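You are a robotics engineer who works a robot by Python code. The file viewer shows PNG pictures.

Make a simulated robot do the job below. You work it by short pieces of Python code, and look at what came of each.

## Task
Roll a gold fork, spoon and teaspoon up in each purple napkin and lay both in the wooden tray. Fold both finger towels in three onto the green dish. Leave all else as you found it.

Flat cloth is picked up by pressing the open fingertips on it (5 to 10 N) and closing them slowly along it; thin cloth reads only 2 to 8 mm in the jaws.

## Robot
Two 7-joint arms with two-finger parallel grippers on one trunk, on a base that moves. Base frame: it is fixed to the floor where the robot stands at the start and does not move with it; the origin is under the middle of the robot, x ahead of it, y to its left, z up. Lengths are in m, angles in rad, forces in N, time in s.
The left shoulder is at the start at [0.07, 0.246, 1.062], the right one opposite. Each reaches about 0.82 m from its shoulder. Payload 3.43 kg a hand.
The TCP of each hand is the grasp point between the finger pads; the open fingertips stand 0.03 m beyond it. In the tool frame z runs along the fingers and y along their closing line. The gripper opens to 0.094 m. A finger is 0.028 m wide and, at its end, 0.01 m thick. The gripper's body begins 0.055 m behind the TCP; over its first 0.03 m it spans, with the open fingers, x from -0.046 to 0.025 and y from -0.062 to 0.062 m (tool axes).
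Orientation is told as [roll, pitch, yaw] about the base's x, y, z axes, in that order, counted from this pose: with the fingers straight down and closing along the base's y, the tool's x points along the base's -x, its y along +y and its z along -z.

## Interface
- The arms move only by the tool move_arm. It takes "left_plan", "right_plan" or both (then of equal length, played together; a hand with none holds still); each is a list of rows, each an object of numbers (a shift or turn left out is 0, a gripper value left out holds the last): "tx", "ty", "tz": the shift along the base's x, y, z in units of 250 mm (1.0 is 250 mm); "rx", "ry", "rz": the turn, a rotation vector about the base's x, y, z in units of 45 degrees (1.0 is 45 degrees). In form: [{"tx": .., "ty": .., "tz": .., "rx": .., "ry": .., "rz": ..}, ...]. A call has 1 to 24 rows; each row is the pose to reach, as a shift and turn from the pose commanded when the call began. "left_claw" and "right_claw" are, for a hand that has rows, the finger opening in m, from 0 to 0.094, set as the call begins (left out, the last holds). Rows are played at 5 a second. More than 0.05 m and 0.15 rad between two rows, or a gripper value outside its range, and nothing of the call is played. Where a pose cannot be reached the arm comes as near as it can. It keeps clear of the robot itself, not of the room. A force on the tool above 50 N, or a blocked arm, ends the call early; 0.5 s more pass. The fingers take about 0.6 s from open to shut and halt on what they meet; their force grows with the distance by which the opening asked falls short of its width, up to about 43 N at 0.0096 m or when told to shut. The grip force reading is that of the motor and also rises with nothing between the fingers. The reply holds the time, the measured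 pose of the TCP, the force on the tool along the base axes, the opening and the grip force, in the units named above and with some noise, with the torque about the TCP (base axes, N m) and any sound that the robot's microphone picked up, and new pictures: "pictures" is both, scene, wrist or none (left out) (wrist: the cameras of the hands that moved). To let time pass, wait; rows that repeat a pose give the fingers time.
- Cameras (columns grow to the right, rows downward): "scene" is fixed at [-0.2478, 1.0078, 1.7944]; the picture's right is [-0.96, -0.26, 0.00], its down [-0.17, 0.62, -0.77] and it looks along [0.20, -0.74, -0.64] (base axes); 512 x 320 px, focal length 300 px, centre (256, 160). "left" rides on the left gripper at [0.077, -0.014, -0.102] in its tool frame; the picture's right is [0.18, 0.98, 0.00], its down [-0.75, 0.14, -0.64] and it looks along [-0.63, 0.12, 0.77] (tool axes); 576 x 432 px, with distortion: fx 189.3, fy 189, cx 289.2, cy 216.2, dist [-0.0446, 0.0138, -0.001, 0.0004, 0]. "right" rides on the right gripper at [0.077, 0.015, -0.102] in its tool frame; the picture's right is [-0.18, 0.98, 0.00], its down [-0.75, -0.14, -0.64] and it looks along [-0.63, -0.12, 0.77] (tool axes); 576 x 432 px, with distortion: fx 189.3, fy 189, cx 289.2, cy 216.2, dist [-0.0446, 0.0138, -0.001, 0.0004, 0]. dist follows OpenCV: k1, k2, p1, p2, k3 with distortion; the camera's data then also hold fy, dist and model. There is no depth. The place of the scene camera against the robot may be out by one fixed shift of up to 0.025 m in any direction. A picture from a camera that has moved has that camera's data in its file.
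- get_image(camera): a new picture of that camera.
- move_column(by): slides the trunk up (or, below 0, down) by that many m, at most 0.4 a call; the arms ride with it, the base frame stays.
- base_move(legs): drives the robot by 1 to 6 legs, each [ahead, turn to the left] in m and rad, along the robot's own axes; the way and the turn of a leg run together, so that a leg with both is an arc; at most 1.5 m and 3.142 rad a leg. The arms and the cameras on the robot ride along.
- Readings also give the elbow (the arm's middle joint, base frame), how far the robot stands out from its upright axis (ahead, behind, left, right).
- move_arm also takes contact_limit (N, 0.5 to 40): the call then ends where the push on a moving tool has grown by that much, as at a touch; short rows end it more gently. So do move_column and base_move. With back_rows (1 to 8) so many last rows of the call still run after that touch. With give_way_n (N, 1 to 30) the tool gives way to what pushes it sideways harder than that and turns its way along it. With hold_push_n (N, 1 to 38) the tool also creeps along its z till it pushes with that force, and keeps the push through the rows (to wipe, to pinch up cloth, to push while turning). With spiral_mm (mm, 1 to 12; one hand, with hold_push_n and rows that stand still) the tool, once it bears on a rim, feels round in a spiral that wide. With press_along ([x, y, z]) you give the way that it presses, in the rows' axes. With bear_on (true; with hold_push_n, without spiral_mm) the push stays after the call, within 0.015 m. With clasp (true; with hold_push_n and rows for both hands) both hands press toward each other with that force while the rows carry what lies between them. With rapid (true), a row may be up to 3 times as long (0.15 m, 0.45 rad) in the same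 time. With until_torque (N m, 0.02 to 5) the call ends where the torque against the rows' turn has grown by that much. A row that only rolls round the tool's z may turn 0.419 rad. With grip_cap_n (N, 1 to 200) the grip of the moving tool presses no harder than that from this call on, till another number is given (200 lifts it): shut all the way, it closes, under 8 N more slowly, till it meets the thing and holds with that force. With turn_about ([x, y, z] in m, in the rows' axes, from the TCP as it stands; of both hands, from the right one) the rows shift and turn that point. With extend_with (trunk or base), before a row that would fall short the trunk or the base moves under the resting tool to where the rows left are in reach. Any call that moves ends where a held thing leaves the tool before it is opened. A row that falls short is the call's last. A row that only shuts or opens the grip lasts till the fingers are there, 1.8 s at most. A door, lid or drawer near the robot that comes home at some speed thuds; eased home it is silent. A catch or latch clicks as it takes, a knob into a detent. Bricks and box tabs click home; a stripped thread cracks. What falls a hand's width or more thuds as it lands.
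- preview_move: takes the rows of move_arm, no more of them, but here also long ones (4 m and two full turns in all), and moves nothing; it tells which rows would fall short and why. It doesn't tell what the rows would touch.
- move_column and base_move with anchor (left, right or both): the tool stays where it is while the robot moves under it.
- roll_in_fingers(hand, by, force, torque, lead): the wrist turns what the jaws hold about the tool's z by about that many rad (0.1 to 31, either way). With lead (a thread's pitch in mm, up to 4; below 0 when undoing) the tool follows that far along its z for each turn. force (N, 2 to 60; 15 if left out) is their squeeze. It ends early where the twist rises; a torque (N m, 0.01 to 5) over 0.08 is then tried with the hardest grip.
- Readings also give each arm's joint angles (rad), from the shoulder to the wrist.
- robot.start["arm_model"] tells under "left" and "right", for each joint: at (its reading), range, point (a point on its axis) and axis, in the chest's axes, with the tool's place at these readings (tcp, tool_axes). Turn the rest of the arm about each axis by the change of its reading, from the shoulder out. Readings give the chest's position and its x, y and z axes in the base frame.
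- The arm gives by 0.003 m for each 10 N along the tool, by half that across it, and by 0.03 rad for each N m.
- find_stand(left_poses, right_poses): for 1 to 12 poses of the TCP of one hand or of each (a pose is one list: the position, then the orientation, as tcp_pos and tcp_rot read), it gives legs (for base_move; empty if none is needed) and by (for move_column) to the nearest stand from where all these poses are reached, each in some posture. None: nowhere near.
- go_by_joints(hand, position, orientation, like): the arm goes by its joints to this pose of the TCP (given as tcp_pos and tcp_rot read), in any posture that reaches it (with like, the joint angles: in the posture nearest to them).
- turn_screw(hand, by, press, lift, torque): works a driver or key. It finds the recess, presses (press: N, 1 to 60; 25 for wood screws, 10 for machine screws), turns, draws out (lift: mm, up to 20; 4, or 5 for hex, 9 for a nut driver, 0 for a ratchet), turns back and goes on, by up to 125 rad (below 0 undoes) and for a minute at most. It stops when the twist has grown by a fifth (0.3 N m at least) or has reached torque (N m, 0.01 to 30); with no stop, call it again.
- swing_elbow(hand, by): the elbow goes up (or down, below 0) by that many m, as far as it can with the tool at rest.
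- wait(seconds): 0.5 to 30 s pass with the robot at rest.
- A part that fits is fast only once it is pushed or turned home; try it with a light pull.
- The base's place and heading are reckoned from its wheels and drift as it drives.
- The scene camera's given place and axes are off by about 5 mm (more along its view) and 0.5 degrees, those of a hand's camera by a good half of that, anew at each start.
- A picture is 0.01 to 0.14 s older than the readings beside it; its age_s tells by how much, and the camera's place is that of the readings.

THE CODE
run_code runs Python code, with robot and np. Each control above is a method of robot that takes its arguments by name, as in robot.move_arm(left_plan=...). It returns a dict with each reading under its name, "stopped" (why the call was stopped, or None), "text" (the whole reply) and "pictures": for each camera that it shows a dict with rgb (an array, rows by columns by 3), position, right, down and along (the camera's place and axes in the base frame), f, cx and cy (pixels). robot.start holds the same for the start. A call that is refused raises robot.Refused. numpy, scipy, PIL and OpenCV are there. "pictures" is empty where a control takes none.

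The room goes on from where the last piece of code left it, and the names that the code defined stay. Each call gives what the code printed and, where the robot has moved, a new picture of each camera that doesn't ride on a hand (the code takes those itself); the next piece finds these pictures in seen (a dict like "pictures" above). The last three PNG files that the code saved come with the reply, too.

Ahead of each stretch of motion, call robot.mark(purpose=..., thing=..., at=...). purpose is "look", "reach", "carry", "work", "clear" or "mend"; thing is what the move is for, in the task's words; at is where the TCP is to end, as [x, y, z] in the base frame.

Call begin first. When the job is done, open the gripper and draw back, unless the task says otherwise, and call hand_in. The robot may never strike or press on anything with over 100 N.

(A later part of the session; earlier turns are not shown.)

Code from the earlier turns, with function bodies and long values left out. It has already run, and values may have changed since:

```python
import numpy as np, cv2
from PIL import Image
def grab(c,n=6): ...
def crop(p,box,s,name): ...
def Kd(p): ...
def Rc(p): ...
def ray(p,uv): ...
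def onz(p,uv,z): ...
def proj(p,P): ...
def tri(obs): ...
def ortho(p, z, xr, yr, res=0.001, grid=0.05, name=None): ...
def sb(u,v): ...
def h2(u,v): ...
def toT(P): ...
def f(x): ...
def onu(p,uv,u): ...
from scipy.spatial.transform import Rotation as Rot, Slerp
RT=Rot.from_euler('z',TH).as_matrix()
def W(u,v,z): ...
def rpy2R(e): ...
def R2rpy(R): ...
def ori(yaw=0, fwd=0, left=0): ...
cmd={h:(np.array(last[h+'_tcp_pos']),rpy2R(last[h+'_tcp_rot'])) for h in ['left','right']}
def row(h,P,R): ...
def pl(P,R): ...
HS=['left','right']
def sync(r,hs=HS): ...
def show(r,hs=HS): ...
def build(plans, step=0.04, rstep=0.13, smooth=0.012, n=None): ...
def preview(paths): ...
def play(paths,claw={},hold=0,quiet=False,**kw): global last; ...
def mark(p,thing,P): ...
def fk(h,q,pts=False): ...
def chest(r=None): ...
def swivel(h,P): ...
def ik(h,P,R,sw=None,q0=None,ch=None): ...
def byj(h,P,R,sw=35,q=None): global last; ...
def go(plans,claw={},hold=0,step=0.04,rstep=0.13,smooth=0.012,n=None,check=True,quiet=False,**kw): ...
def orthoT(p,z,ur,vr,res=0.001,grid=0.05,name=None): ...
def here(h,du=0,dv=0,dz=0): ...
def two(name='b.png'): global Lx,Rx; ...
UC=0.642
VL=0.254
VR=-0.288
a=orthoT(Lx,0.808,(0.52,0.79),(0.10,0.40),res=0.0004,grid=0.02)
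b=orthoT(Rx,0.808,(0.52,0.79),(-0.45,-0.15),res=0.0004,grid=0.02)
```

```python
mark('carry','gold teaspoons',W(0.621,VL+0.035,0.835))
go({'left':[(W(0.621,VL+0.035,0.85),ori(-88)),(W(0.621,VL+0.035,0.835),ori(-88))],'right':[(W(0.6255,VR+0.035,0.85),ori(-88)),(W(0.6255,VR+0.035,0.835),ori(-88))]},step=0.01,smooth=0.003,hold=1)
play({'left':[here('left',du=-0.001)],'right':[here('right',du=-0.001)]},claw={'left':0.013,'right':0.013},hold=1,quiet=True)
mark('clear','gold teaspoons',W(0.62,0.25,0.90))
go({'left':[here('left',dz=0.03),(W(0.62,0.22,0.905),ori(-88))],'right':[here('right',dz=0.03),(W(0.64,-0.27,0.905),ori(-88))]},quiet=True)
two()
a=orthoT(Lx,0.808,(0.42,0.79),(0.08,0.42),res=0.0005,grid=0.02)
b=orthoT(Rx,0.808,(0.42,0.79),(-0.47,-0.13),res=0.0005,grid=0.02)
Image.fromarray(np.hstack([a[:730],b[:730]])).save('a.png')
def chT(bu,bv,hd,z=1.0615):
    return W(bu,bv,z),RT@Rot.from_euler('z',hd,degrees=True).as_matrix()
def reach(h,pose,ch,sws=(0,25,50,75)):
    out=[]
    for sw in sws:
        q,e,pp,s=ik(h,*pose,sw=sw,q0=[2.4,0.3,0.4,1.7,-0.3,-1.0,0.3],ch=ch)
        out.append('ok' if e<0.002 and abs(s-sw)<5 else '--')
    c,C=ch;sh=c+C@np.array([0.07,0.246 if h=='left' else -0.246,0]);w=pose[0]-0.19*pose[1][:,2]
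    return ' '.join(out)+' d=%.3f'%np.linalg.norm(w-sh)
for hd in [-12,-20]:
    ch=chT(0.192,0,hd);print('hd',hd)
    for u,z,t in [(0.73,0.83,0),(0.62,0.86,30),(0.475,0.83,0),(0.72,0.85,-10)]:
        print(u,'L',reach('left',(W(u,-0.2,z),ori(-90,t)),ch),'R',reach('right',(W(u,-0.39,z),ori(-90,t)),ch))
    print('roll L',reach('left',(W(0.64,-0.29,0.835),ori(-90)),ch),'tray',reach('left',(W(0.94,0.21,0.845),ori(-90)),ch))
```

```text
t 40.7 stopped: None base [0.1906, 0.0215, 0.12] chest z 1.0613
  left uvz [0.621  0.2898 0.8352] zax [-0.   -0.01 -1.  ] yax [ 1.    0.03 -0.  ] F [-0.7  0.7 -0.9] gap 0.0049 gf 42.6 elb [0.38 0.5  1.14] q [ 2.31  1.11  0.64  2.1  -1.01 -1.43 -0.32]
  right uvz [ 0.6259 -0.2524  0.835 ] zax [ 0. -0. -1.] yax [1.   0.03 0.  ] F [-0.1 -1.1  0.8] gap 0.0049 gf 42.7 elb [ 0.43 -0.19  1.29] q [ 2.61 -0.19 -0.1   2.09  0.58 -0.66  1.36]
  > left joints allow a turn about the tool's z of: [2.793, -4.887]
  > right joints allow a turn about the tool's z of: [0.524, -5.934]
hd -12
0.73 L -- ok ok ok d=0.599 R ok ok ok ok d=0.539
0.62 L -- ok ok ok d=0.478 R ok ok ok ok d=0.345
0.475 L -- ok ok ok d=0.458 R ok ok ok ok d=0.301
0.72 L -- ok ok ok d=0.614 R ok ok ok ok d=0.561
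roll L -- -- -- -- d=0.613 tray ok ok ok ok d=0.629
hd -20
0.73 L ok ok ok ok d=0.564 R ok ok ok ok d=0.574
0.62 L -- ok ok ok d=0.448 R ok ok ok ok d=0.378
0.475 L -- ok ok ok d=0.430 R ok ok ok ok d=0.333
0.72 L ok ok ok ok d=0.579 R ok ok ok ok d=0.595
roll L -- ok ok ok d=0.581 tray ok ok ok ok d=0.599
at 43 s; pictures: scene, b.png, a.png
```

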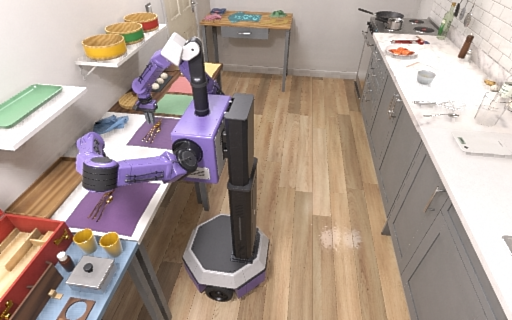

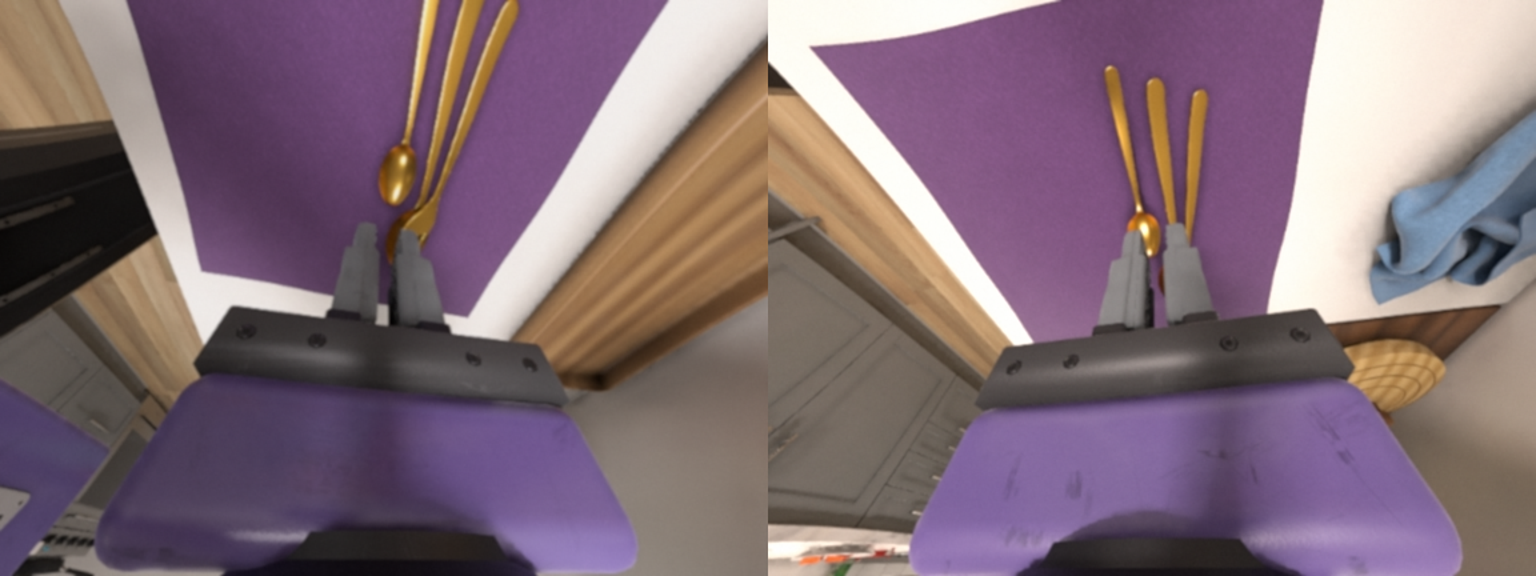

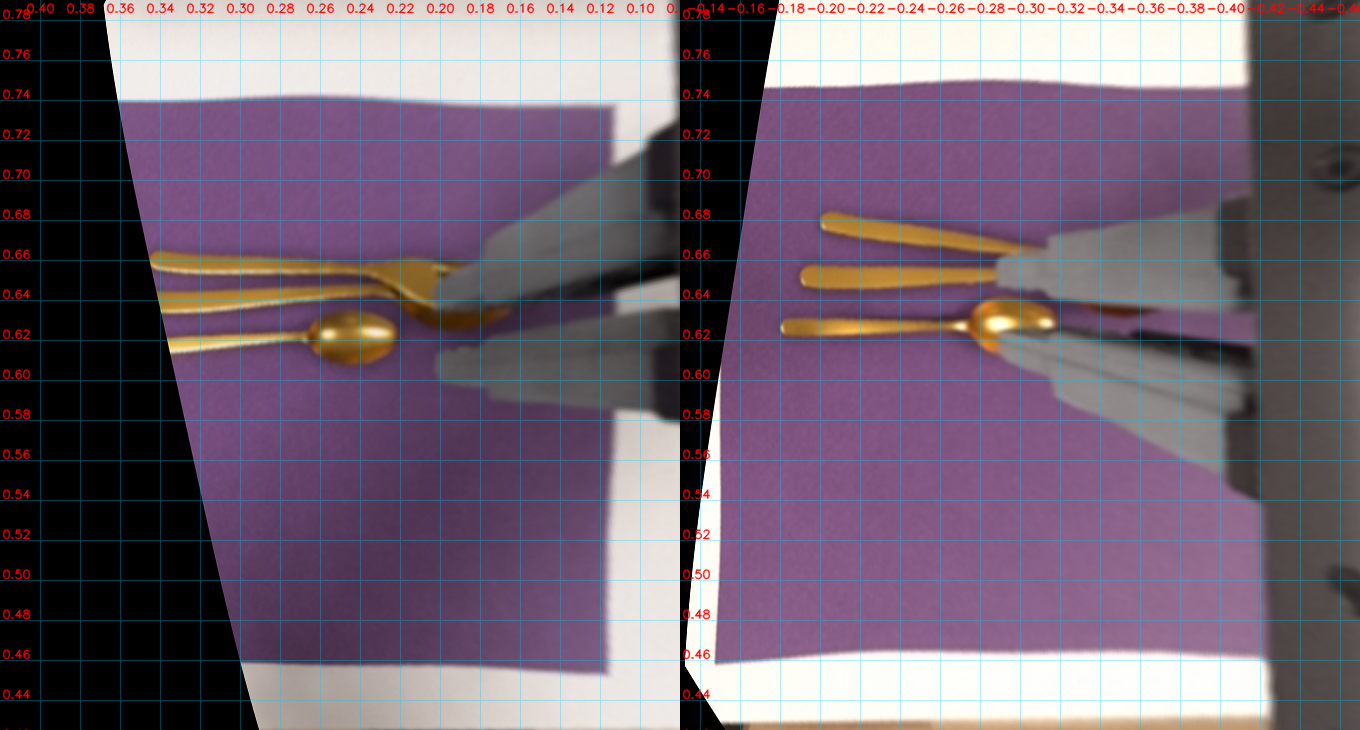

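```python
mark('reach','right purple napkin',W(0.725,-0.2,0.83))
r=robot.base_move(legs=[[0.0,float(np.radians(-20))]]);last=r;sync(r);show(r)
go({'left':[(W(0.725,-0.20,0.875),ori(-90))],'right':[(W(0.725,-0.39,0.875),ori(-90))]},claw={'left':0.034,'right':0.034})
two()
a=orthoT(Lx,0.801,(0.55,0.85),(-0.35,-0.05),res=0.0004,grid=0.02)
b=orthoT(Rx,0.801,(0.55,0.85),(-0.52,-0.22),res=0.0004,grid=0.02)
Image.fromarray(np.hstack([a[:740],b[:740]])).save('a.png')
```

```text
t 44.4 stopped: None base [0.1917, 0.0226, -0.223] chest z 1.0613
  left uvz [0.6691 0.0625 0.9048] zax [-0.01 -0.   -1.  ] yax [ 0.95 -0.31 -0.  ] F [ 0.5  0.5 -0.3] gap 0.0129 gf 0.0 elb [0.55 0.36 1.19] q [ 2.4   0.92  0.76  2.11 -0.77 -1.49 -0.18]
  right uvz [ 0.5221 -0.4062  0.9052] zax [-0. -0. -1.] yax [ 0.95 -0.31  0.  ] F [ 0.3 -0.8 -0.2] gap 0.0129 gf 0.1 elb [ 0.32 -0.25  1.32] q [ 2.76 -0.19 -0.16  2.04  0.58 -0.9   1.45]
t 46.6 stopped: None base [0.1916, 0.0226, -0.223] chest z 1.0612
  left uvz [ 0.7248 -0.1996  0.8747] zax [ 0.  0. -1.] yax [ 1. -0.  0.] F [ 0.6  0.7 -0.4] gap 0.0339 gf 0.1 elb [0.59 0.1  1.16] q [ 1.96  0.01  0.95  1.12 -0.5  -1.48  0.08]
  right uvz [ 0.7242 -0.39    0.875 ] zax [ 0. -0. -1.] yax [ 1. -0.  0.] F [-0.7 -2.3  0.1] gap 0.0339 gf 0.0 elb [ 0.43 -0.29  1.2 ] q [ 2.16 -0.19 -0.1   1.09  0.57 -1.27  1.59]
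  > left joints allow a turn about the tool's z of: [3.491, -2.967]
  > right joints allow a turn about the tool's z of: [1.396, -5.236]
at 47 s; pictures: scene, b.png, a.png
```

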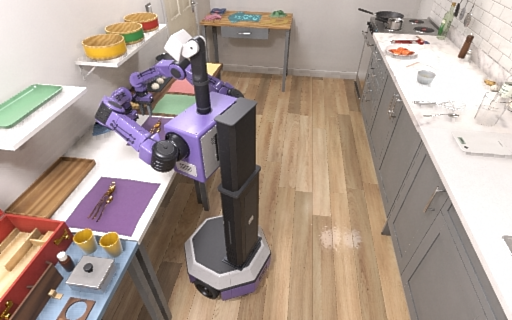

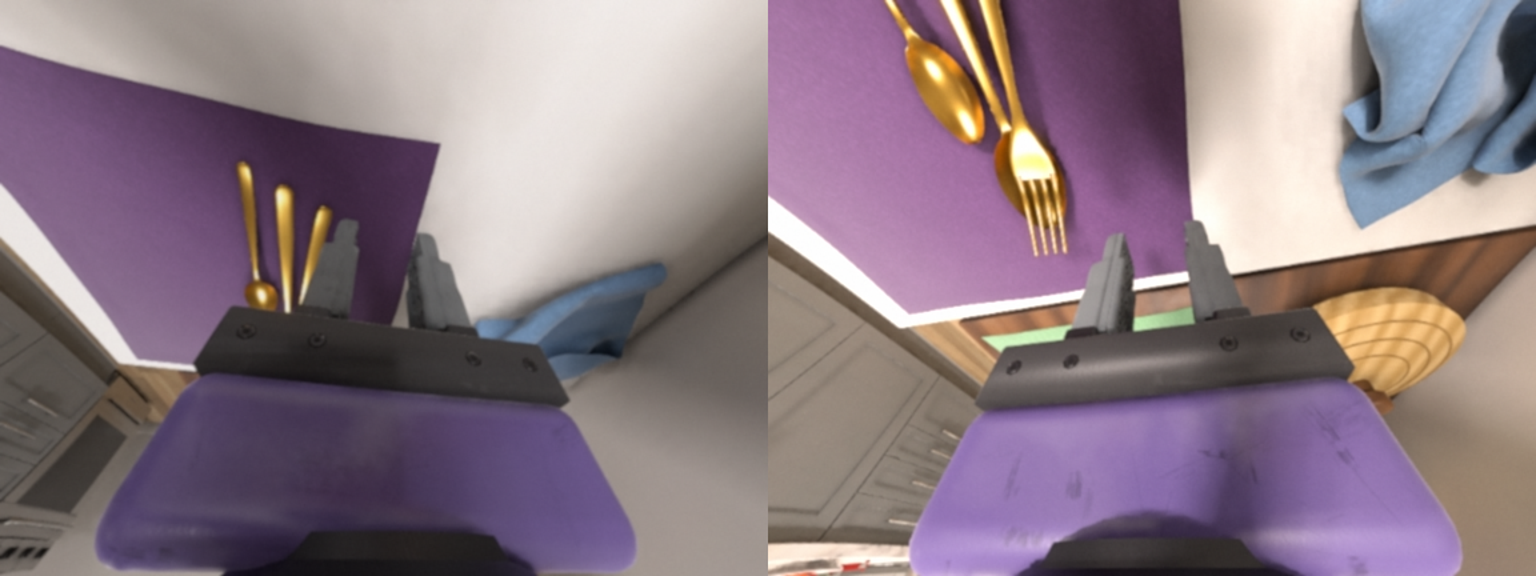

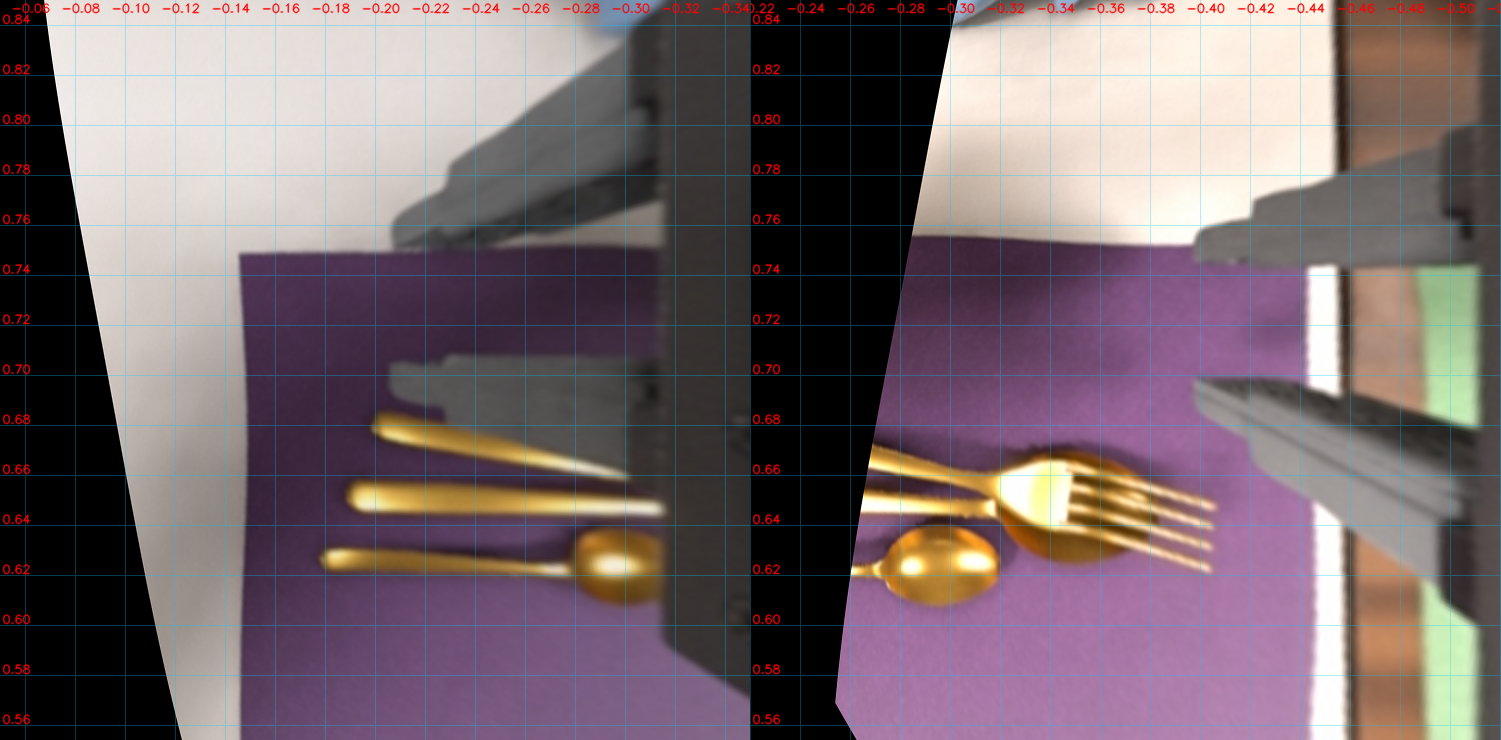

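```python
mark('reach','right purple napkin',W(0.725,-0.2,0.83))
go({'left':[(W(0.7255,-0.20,0.845),ori(-90)),(W(0.7255,-0.20,0.8335),ori(-90))],'right':[(W(0.728,-0.39,0.845),ori(-90)),(W(0.728,-0.39,0.8335),ori(-90))]},step=0.015,smooth=0.004)
mark('work','right purple napkin',W(0.725,-0.2,0.83))
r=play({h:[cmd[h]] for h in HS},hold=3,hold_push_n=7)
for g in [0.026,0.018]:
    r=play({h:[here(h,du=-0.003)] for h in HS},claw={h:g for h in HS},hold=0,hold_push_n=7)
two()
```

```text
t 47.7 stopped: None base [0.1917, 0.0226, -0.223] chest z 1.0612
  left uvz [ 0.7255 -0.2     0.8333] zax [-0.  0. -1.] yax [ 1. -0. -0.] F [0.1 0.4 0. ] gap 0.0339 gf 0.1 elb [0.6  0.09 1.14] q [ 1.89 -0.01  0.91  1.11 -0.55 -1.4   0.04]
  right uvz [ 0.7278 -0.3899  0.8336] zax [ 0. -0. -1.] yax [ 1. -0.  0.] F [-0.5 -1.3  0. ] gap 0.0339 gf 0.2 elb [ 0.44 -0.29  1.17] q [ 2.07 -0.19 -0.11  1.05  0.55 -1.2   1.56]
  > left joints allow a turn about the tool's z of: [3.316, -3.142]
  > right joints allow a turn about the tool's z of: [1.571, -5.236]
t 48.7 stopped: None base [0.1917, 0.0226, -0.223] chest z 1.0615
  left uvz [ 0.7255 -0.1999  0.8307] zax [ 0. -0. -1.] yax [ 1. -0.  0.] F [0.9 0.1 8.5] gap 0.0339 gf 0.1 elb [0.6  0.09 1.13] q [ 1.88 -0.01  0.91  1.1  -0.55 -1.39  0.04]
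  right uvz [ 0.7278 -0.3896  0.8309] zax [ 0. -0. -1.] yax [ 1. -0.  0.] F [-0.2 -1.4  7.9] gap 0.0339 gf 0.2 elb [ 0.44 -0.3   1.17] q [ 2.06 -0.19 -0.11  1.04  0.55 -1.2   1.57]
  > left joints allow a turn about the tool's z of: [3.316, -3.142]
  > right joints allow a turn about the tool's z of: [1.571, -5.236]
t 49.7 stopped: None base [0.1917, 0.0226, -0.223] chest z 1.0612
  left uvz [ 0.7224 -0.1994  0.8308] zax [ 0. -0. -1.] yax [ 1. -0.  0.] F [ 1.9 -0.4  7. ] gap 0.0259 gf 0.0 elb [0.6  0.09 1.14] q [ 1.9  -0.01  0.91  1.13 -0.56 -1.37  0.05]
  right uvz [ 0.7252 -0.3895  0.831 ] zax [ 0.01 -0.   -1.  ] yax [ 1.   -0.    0.01] F [ 1.5 -0.4  5. ] gap 0.0259 gf 0.0 elb [ 0.44 -0.29  1.17] q [ 2.07 -0.2  -0.11  1.07  0.55 -1.18  1.56]
  > left joints allow a turn about the tool's z of: [3.316, -2.967]
  > right joints allow a turn about the tool's z of: [1.571, -5.236]
t 50.7 stopped: None base [0.1917, 0.0226, -0.223] chest z 1.0612
  left uvz [ 0.7194 -0.1996  0.8308] zax [ 0.01 -0.01 -1.  ] yax [ 1.   -0.    0.01] F [ 1.4 -0.3  6.7] gap 0.0178 gf 0.1 elb [0.6  0.09 1.14] q [ 1.9  -0.01  0.9   1.14 -0.56 -1.36  0.06]
  right uvz [ 0.7219 -0.3896  0.8309] zax [ 0. -0. -1.] yax [ 1. -0.  0.] F [1.5 0.2 6.9] gap 0.0178 gf 0.0 elb [ 0.44 -0.29  1.18] q [ 2.08 -0.19 -0.11  1.09  0.55 -1.18  1.55]
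  > left joints allow a turn about the tool's z of: [3.316, -2.967]
  > right joints allow a turn about the tool's z of: [1.571, -5.236]
at 51 s; pictures: scene, b.png
```

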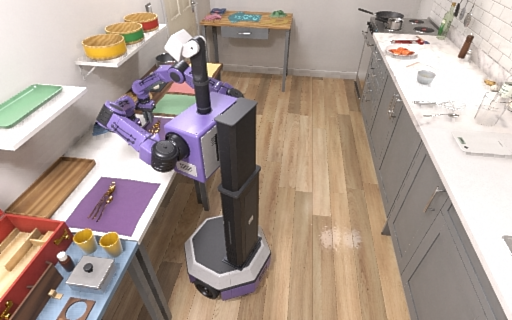

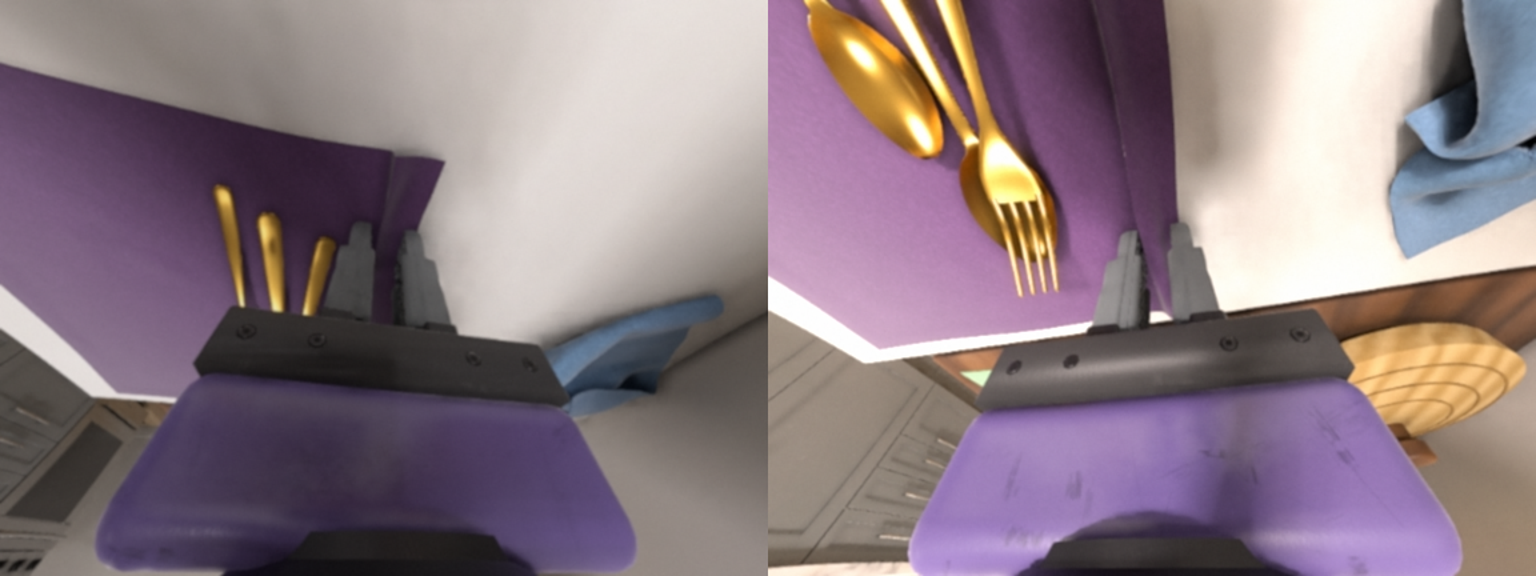

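```python
r=play({h:[here(h,du=-0.004)] for h in HS},claw={h:0.0 for h in HS},hold=2,hold_push_n=6)
uL=toT(cmd['left'][0])[0];uR=toT(cmd['right'][0])[0]
mark('work','right purple napkin',W(0.68,-0.2,0.862))
go({'left':[(W(uL-0.004,-0.20,0.845),ori(-90,3)),(W(0.68,-0.20,0.862),ori(-90,12))],'right':[(W(uR-0.004,-0.39,0.845),ori(-90,3)),(W(0.68,-0.39,0.862),ori(-90,12))]},step=0.012,smooth=0.004)
two()
crop(grab('scene'),(90,70,200,170),10,'c.png')
```

```text
t 51.8 stopped: None base [0.1917, 0.0226, -0.223] chest z 1.0612
  left uvz [ 0.7155 -0.1995  0.8308] zax [ 0.01 -0.   -1.  ] yax [ 1.   -0.    0.01] F [ 1.5 -0.9  7. ] gap 0.0018 gf 28.8 elb [0.59 0.09 1.14] q [ 1.91 -0.    0.9   1.16 -0.56 -1.36  0.06]
  right uvz [ 0.7182 -0.3893  0.8308] zax [ 0. -0. -1.] yax [ 1. -0.  0.] F [ 1.1 -0.   6.1] gap 0.0088 gf 5.3 elb [ 0.44 -0.29  1.18] q [ 2.09 -0.2  -0.11  1.11  0.54 -1.17  1.54]
  > left joints allow a turn about the tool's z of: [3.316, -2.967]
  > right joints allow a turn about the tool's z of: [1.571, -5.236]
t 53.4 stopped: None base [0.1917, 0.0226, -0.223] chest z 1.0612
  left uvz [ 0.6799 -0.2007  0.8588] zax [ 0.2   0.   -0.98] yax [ 0.98 -0.    0.2 ] F [ 0.7  0.5 -1.5] gap 0.0018 gf 28.8 elb [0.57 0.09 1.2 ] q [ 2.13 -0.04  0.85  1.44 -0.7  -1.2   0.27]
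  right uvz [ 0.6798 -0.3905  0.859 ] zax [ 0.21  0.01 -0.98] yax [0.98 0.   0.21] F [ 0.2 -1.4 -0.5] gap 0.0088 gf 5.8 elb [ 0.39 -0.29  1.25] q [ 2.39 -0.14 -0.04  1.56  0.52 -0.75  1.25]
  > left joints allow a turn about the tool's z of: [3.665, -1.745]
  > right joints allow a turn about the tool's z of: [1.047, -5.411]
at 53 s; pictures: scene, b.png, c.png
```

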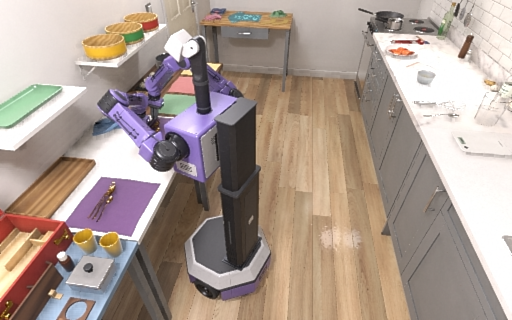

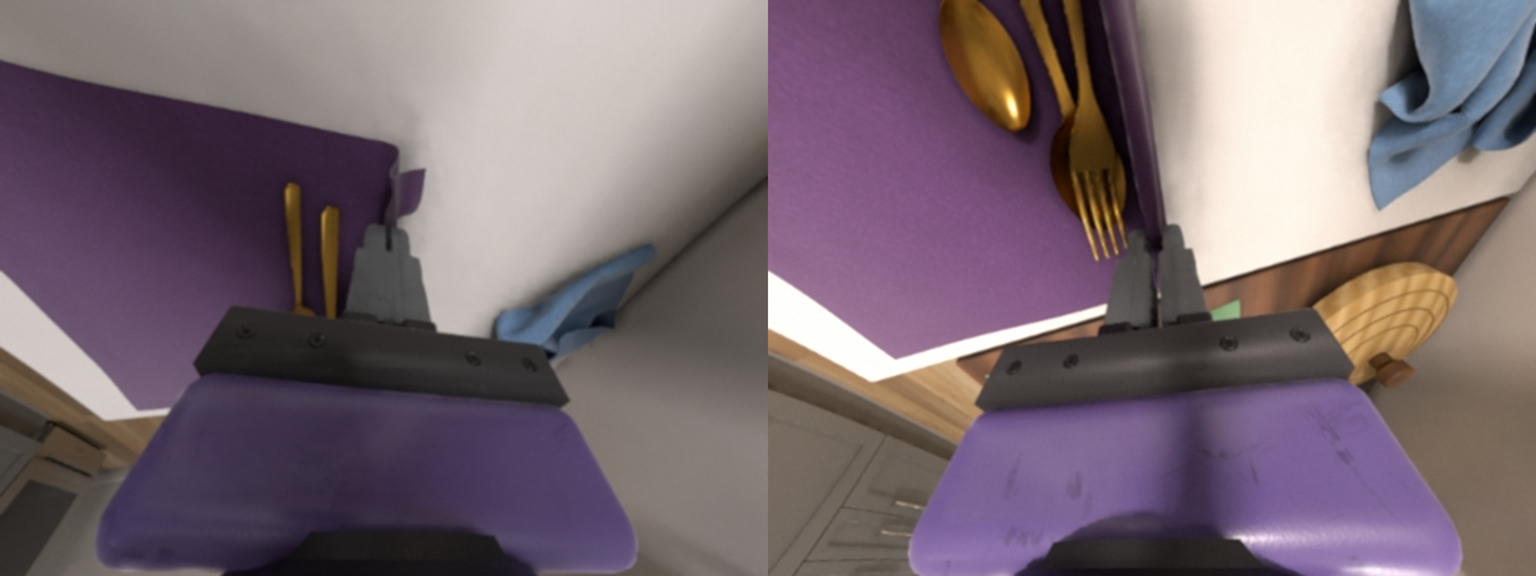

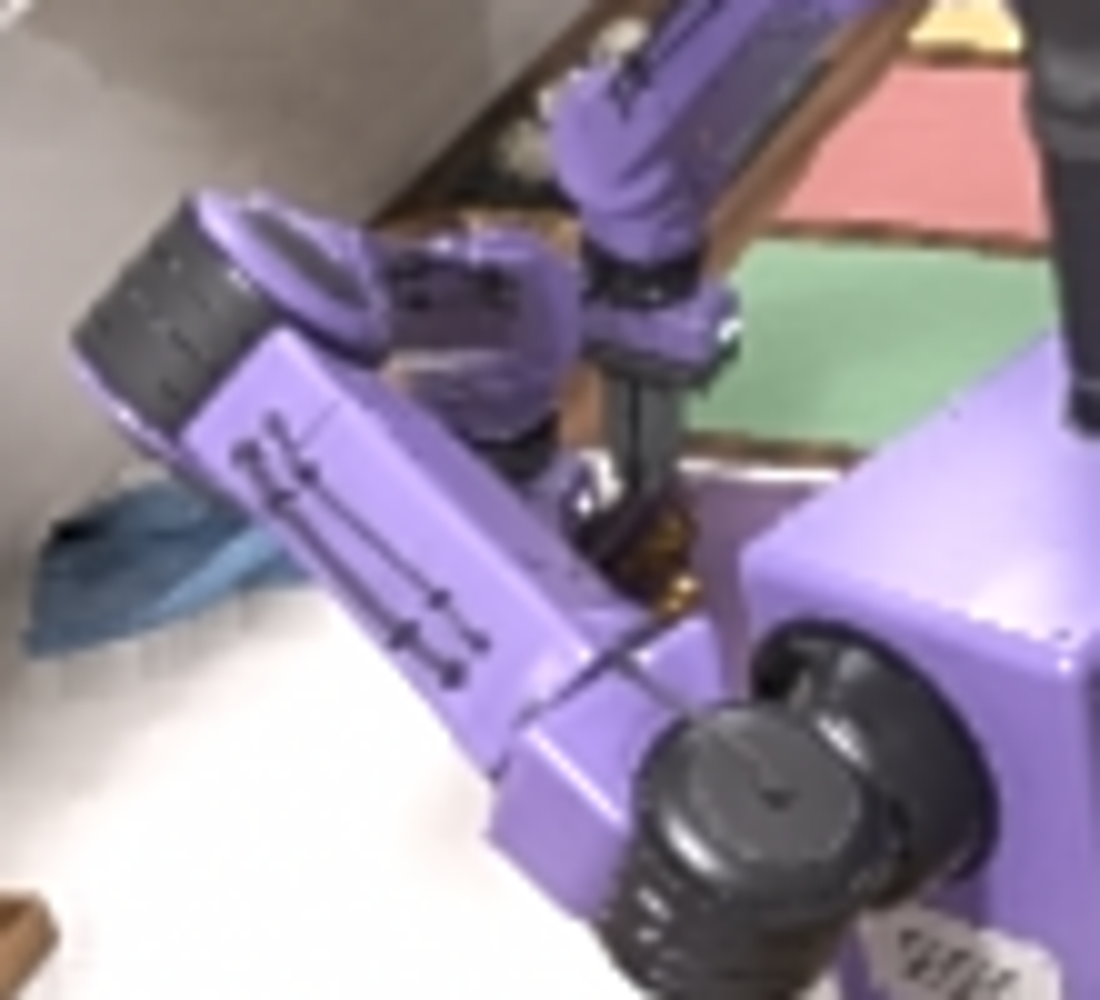

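```python
sync(last)
def tip(u,v,z,R): return (W(u,v,z)-0.03*R[:,2],R)
mark('work','right purple napkin',W(0.61,-0.2,0.85))
pl_={h:[tip(0.668,v,0.837,ori(-90,20)),tip(0.645,v,0.838,ori(-90,28)),tip(0.622,v,0.832,ori(-90,35))] for h,v in [('left',-0.20),('right',-0.39)]}
go(pl_,claw={'right':0.0},step=0.012,smooth=0.004)
two()
a=orthoT(Lx,0.805,(0.45,0.75),(-0.35,-0.05),res=0.0004,grid=0.02)
b=orthoT(Rx,0.805,(0.45,0.75),(-0.52,-0.22),res=0.0004,grid=0.02)
Image.fromarray(np.hstack([a[:740],b[:740]])).save('a.png')
```

```text
t 55.8 stopped: None base [0.1917, 0.0226, -0.223] chest z 1.0618
  left uvz [ 0.6045 -0.1999  0.8561] zax [ 0.58 -0.   -0.82] yax [0.82 0.   0.58] F [-0.8  0.8 -0.1] gap 0.0018 gf 29.3 elb [0.54 0.06 1.22] q [ 2.22 -0.17  0.95  1.79 -1.2  -1.32  1.01]
  right uvz [ 0.6051 -0.3893  0.8562] zax [ 0.58 -0.   -0.82] yax [0.82 0.   0.58] F [ 0.1 -1.7  0.5] gap 0.0088 gf 5.1 elb [ 0.3  -0.4   1.28] q [2.61 0.32 0.08 2.15 0.28 0.11 0.69]
  > left joints allow a turn about the tool's z of: [4.189, -1.222]
  > right joints allow a turn about the tool's z of: [4.014, -4.363]
at 56 s; pictures: scene, b.png, a.png
```

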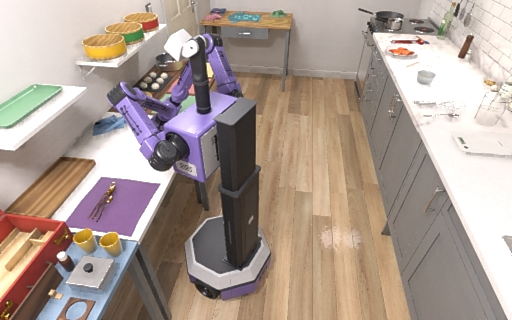

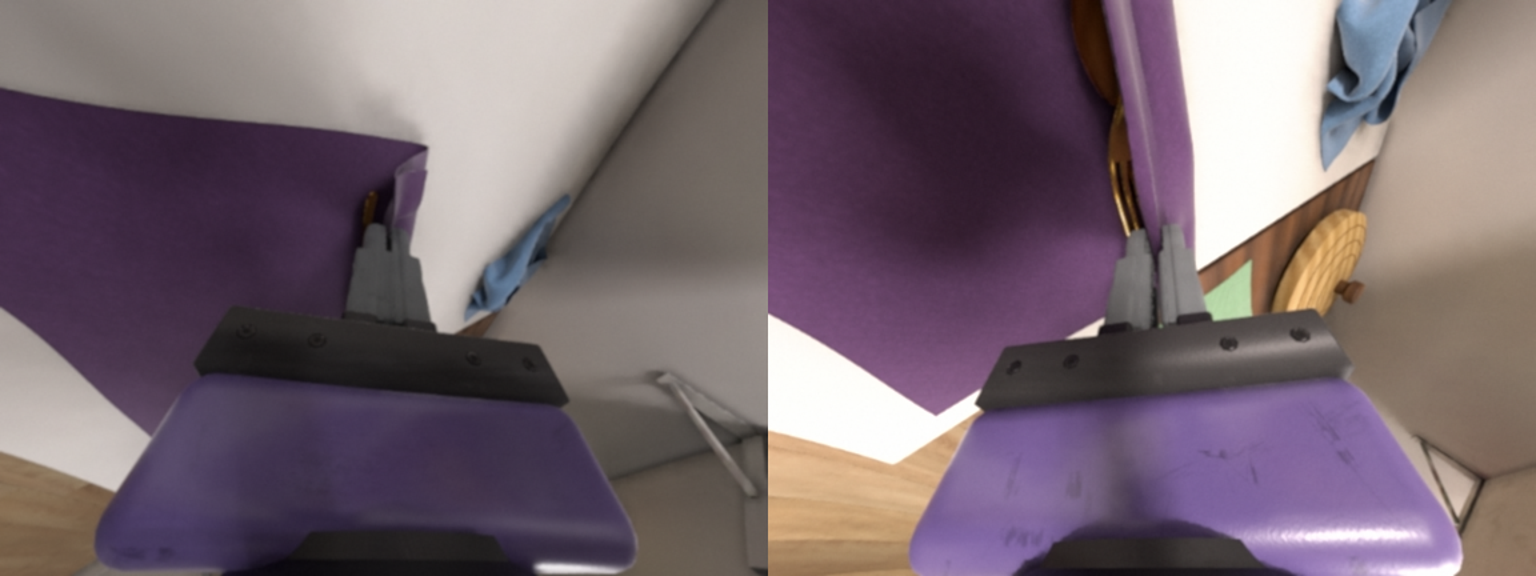

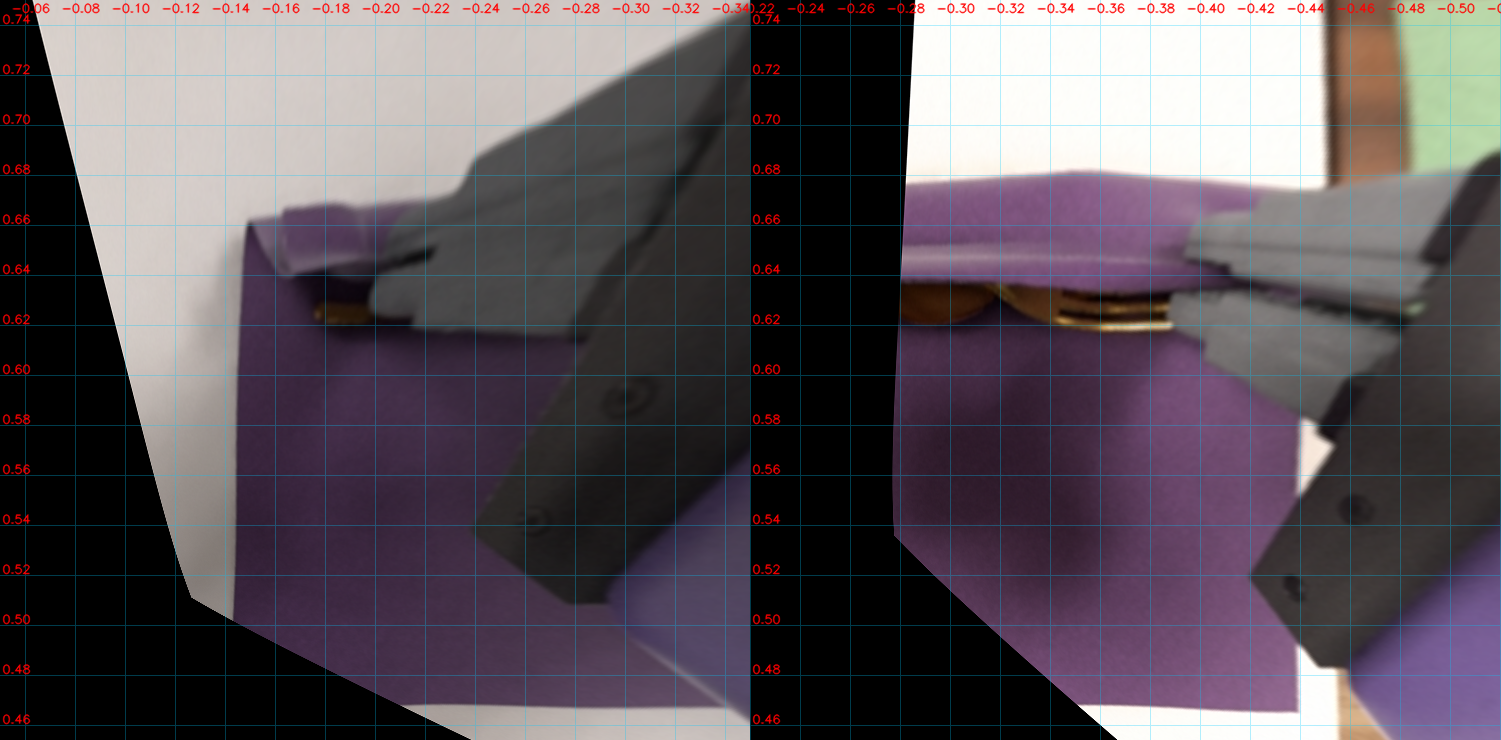

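```python
mark('work','right purple napkin',W(0.59,-0.2,0.845))
go({h:[tip(0.613,v,0.829,ori(-90,41)),tip(0.606,v,0.822,ori(-90,45))] for h,v in [('left',-0.20),('right',-0.39)]},step=0.01,smooth=0.003,quiet=True)
play({h:[cmd[h]] for h in HS},claw={h:0.016 for h in HS},hold=1,quiet=True)
mark('clear','right purple napkin',W(0.55,-0.2,0.88))
go({h:[tip(0.58,v,0.820,ori(-90,45)),tip(0.565,v,0.835,ori(-90,35)),tip(0.53,v,0.865,ori(-90,10))] for h,v in [('left',-0.20),('right',-0.39)]},step=0.02,smooth=0.006)
two()
a=orthoT(Lx,0.805,(0.42,0.72),(-0.35,-0.05),res=0.0004,grid=0.02)
b=orthoT(Rx,0.805,(0.42,0.72),(-0.52,-0.22),res=0.0004,grid=0.02)
Image.fromarray(np.hstack([a[:740],b[:740]])).save('a.png')
```

```text
t 60.3 stopped: None base [0.1917, 0.0226, -0.223] chest z 1.0608
  left uvz [ 0.5247 -0.1995  0.8945] zax [ 0.18 -0.   -0.98] yax [ 0.98 -0.    0.18] F [-0.1  0.2 -1. ] gap 0.0157 gf 0.0 elb [0.57 0.1  1.2 ] q [ 2.1   0.03  1.22  1.81 -0.84 -1.46  0.84]
  right uvz [ 0.5241 -0.3905  0.894 ] zax [ 0.17 -0.   -0.98] yax [0.98 0.   0.17] F [-0.6 -1.2  0.3] gap 0.0157 gf 0.0 elb [ 0.29 -0.28  1.33] q [ 2.83 -0.08 -0.09  2.18  0.5  -0.6   1.03]
  > left joints allow a turn about the tool's z of: [4.538, -2.443]
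  > right joints allow a turn about the tool's z of: [1.222, -5.585]
at 60 s; pictures: scene, b.png, a.png
```

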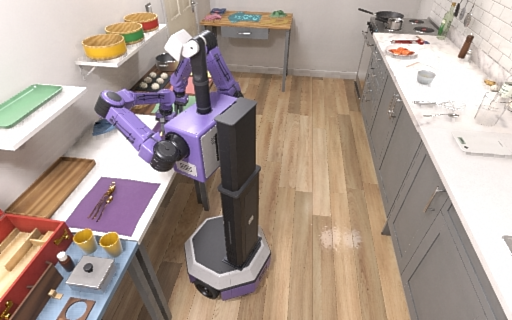

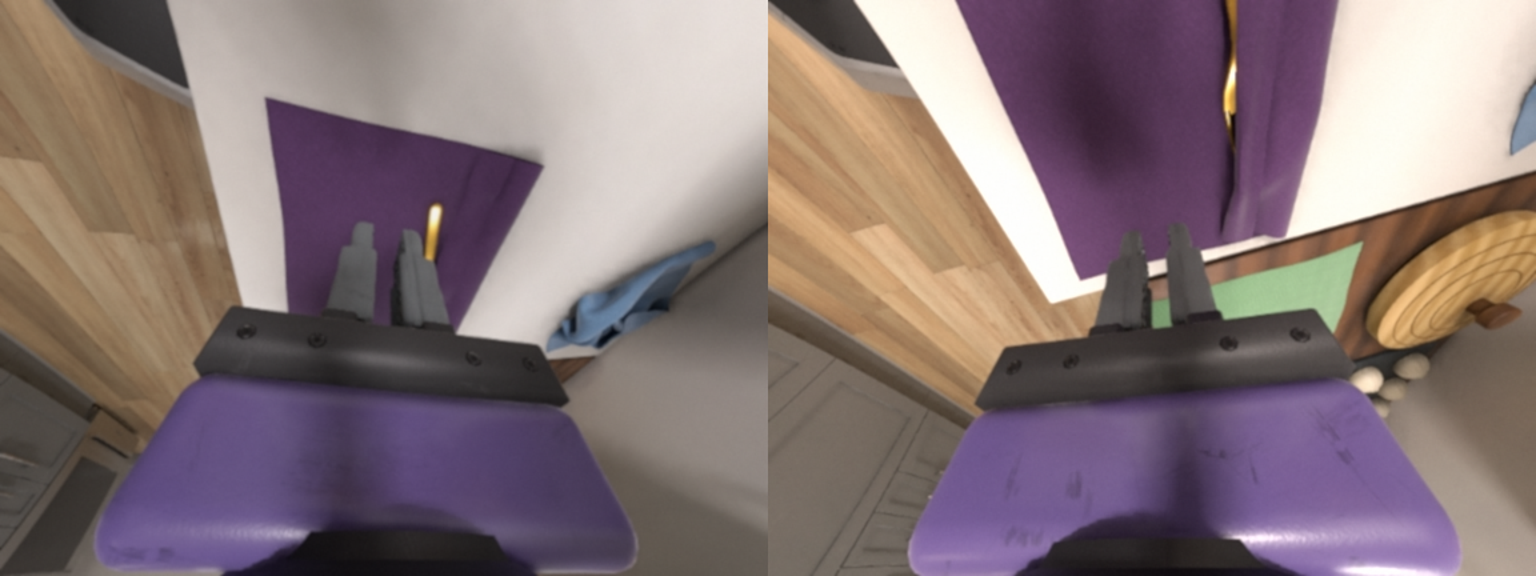

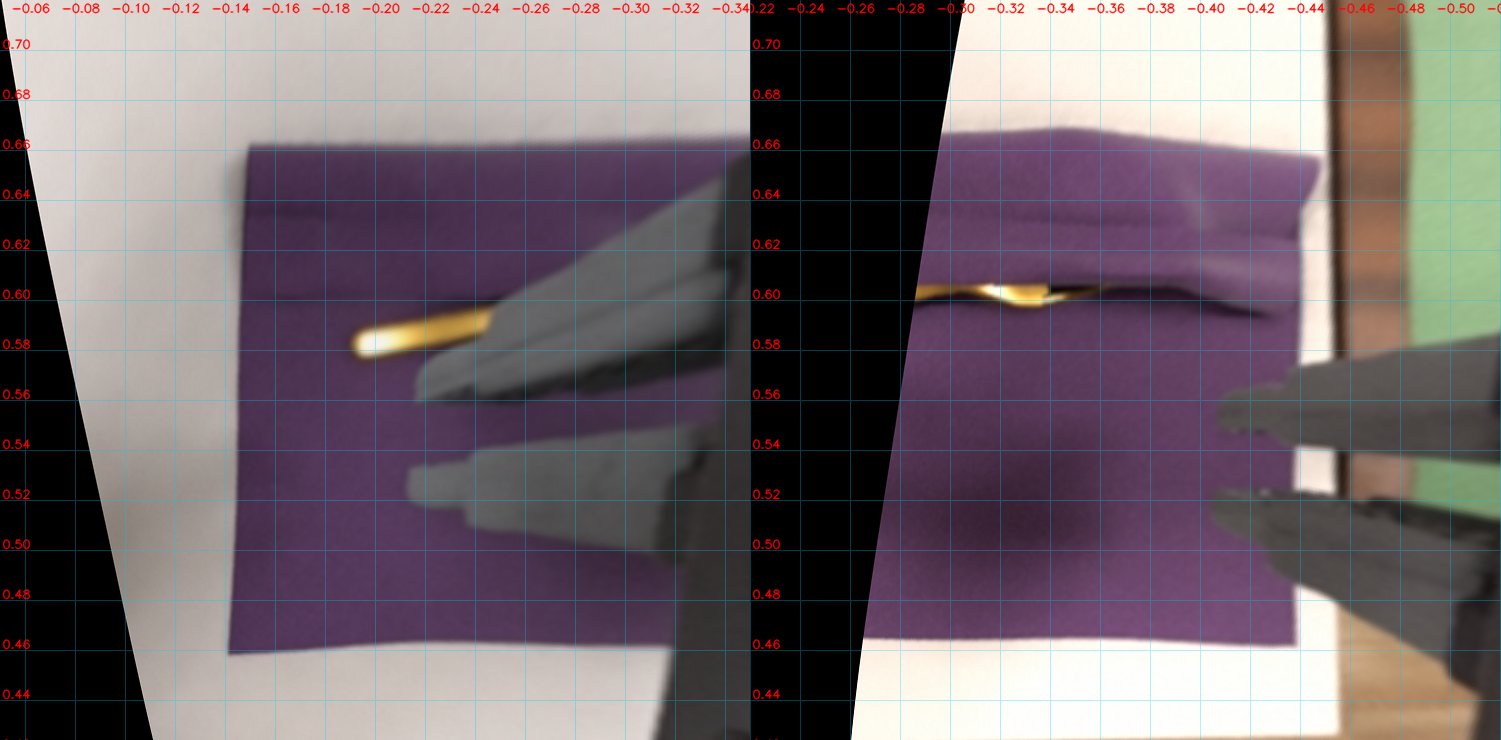

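```python
def enh(p,box,s,name,lo=None,hi=None):
    a=p['rgb'][box[1]:box[3],box[0]:box[2]].astype(np.float32)
    m=purple(a.astype(np.uint8));g=a.mean(2)
    lo=np.percentile(g[m],0.5)-8 if lo is None else lo;hi=np.percentile(g[m],99.7)+15 if hi is None else hi
    a=((a-lo)/(hi-lo)*255).clip(0,255).astype(np.uint8)
    im=Image.fromarray(a);im.resize((im.width*s,im.height*s),Image.BICUBIC).save(name)
def purple(rgb):
    a=rgb.astype(int);return (a[...,2]>a[...,1]+10)&(a[...,0]>a[...,1]+10)
Lx=grab('left',20);Rx=grab('right',20)
enh(Lx,(290,90,430,250),7,'a.png');enh(Rx,(310,0,450,200),6,'b.png')
```

```text
at 60 s; pictures: a.png, b.png
```

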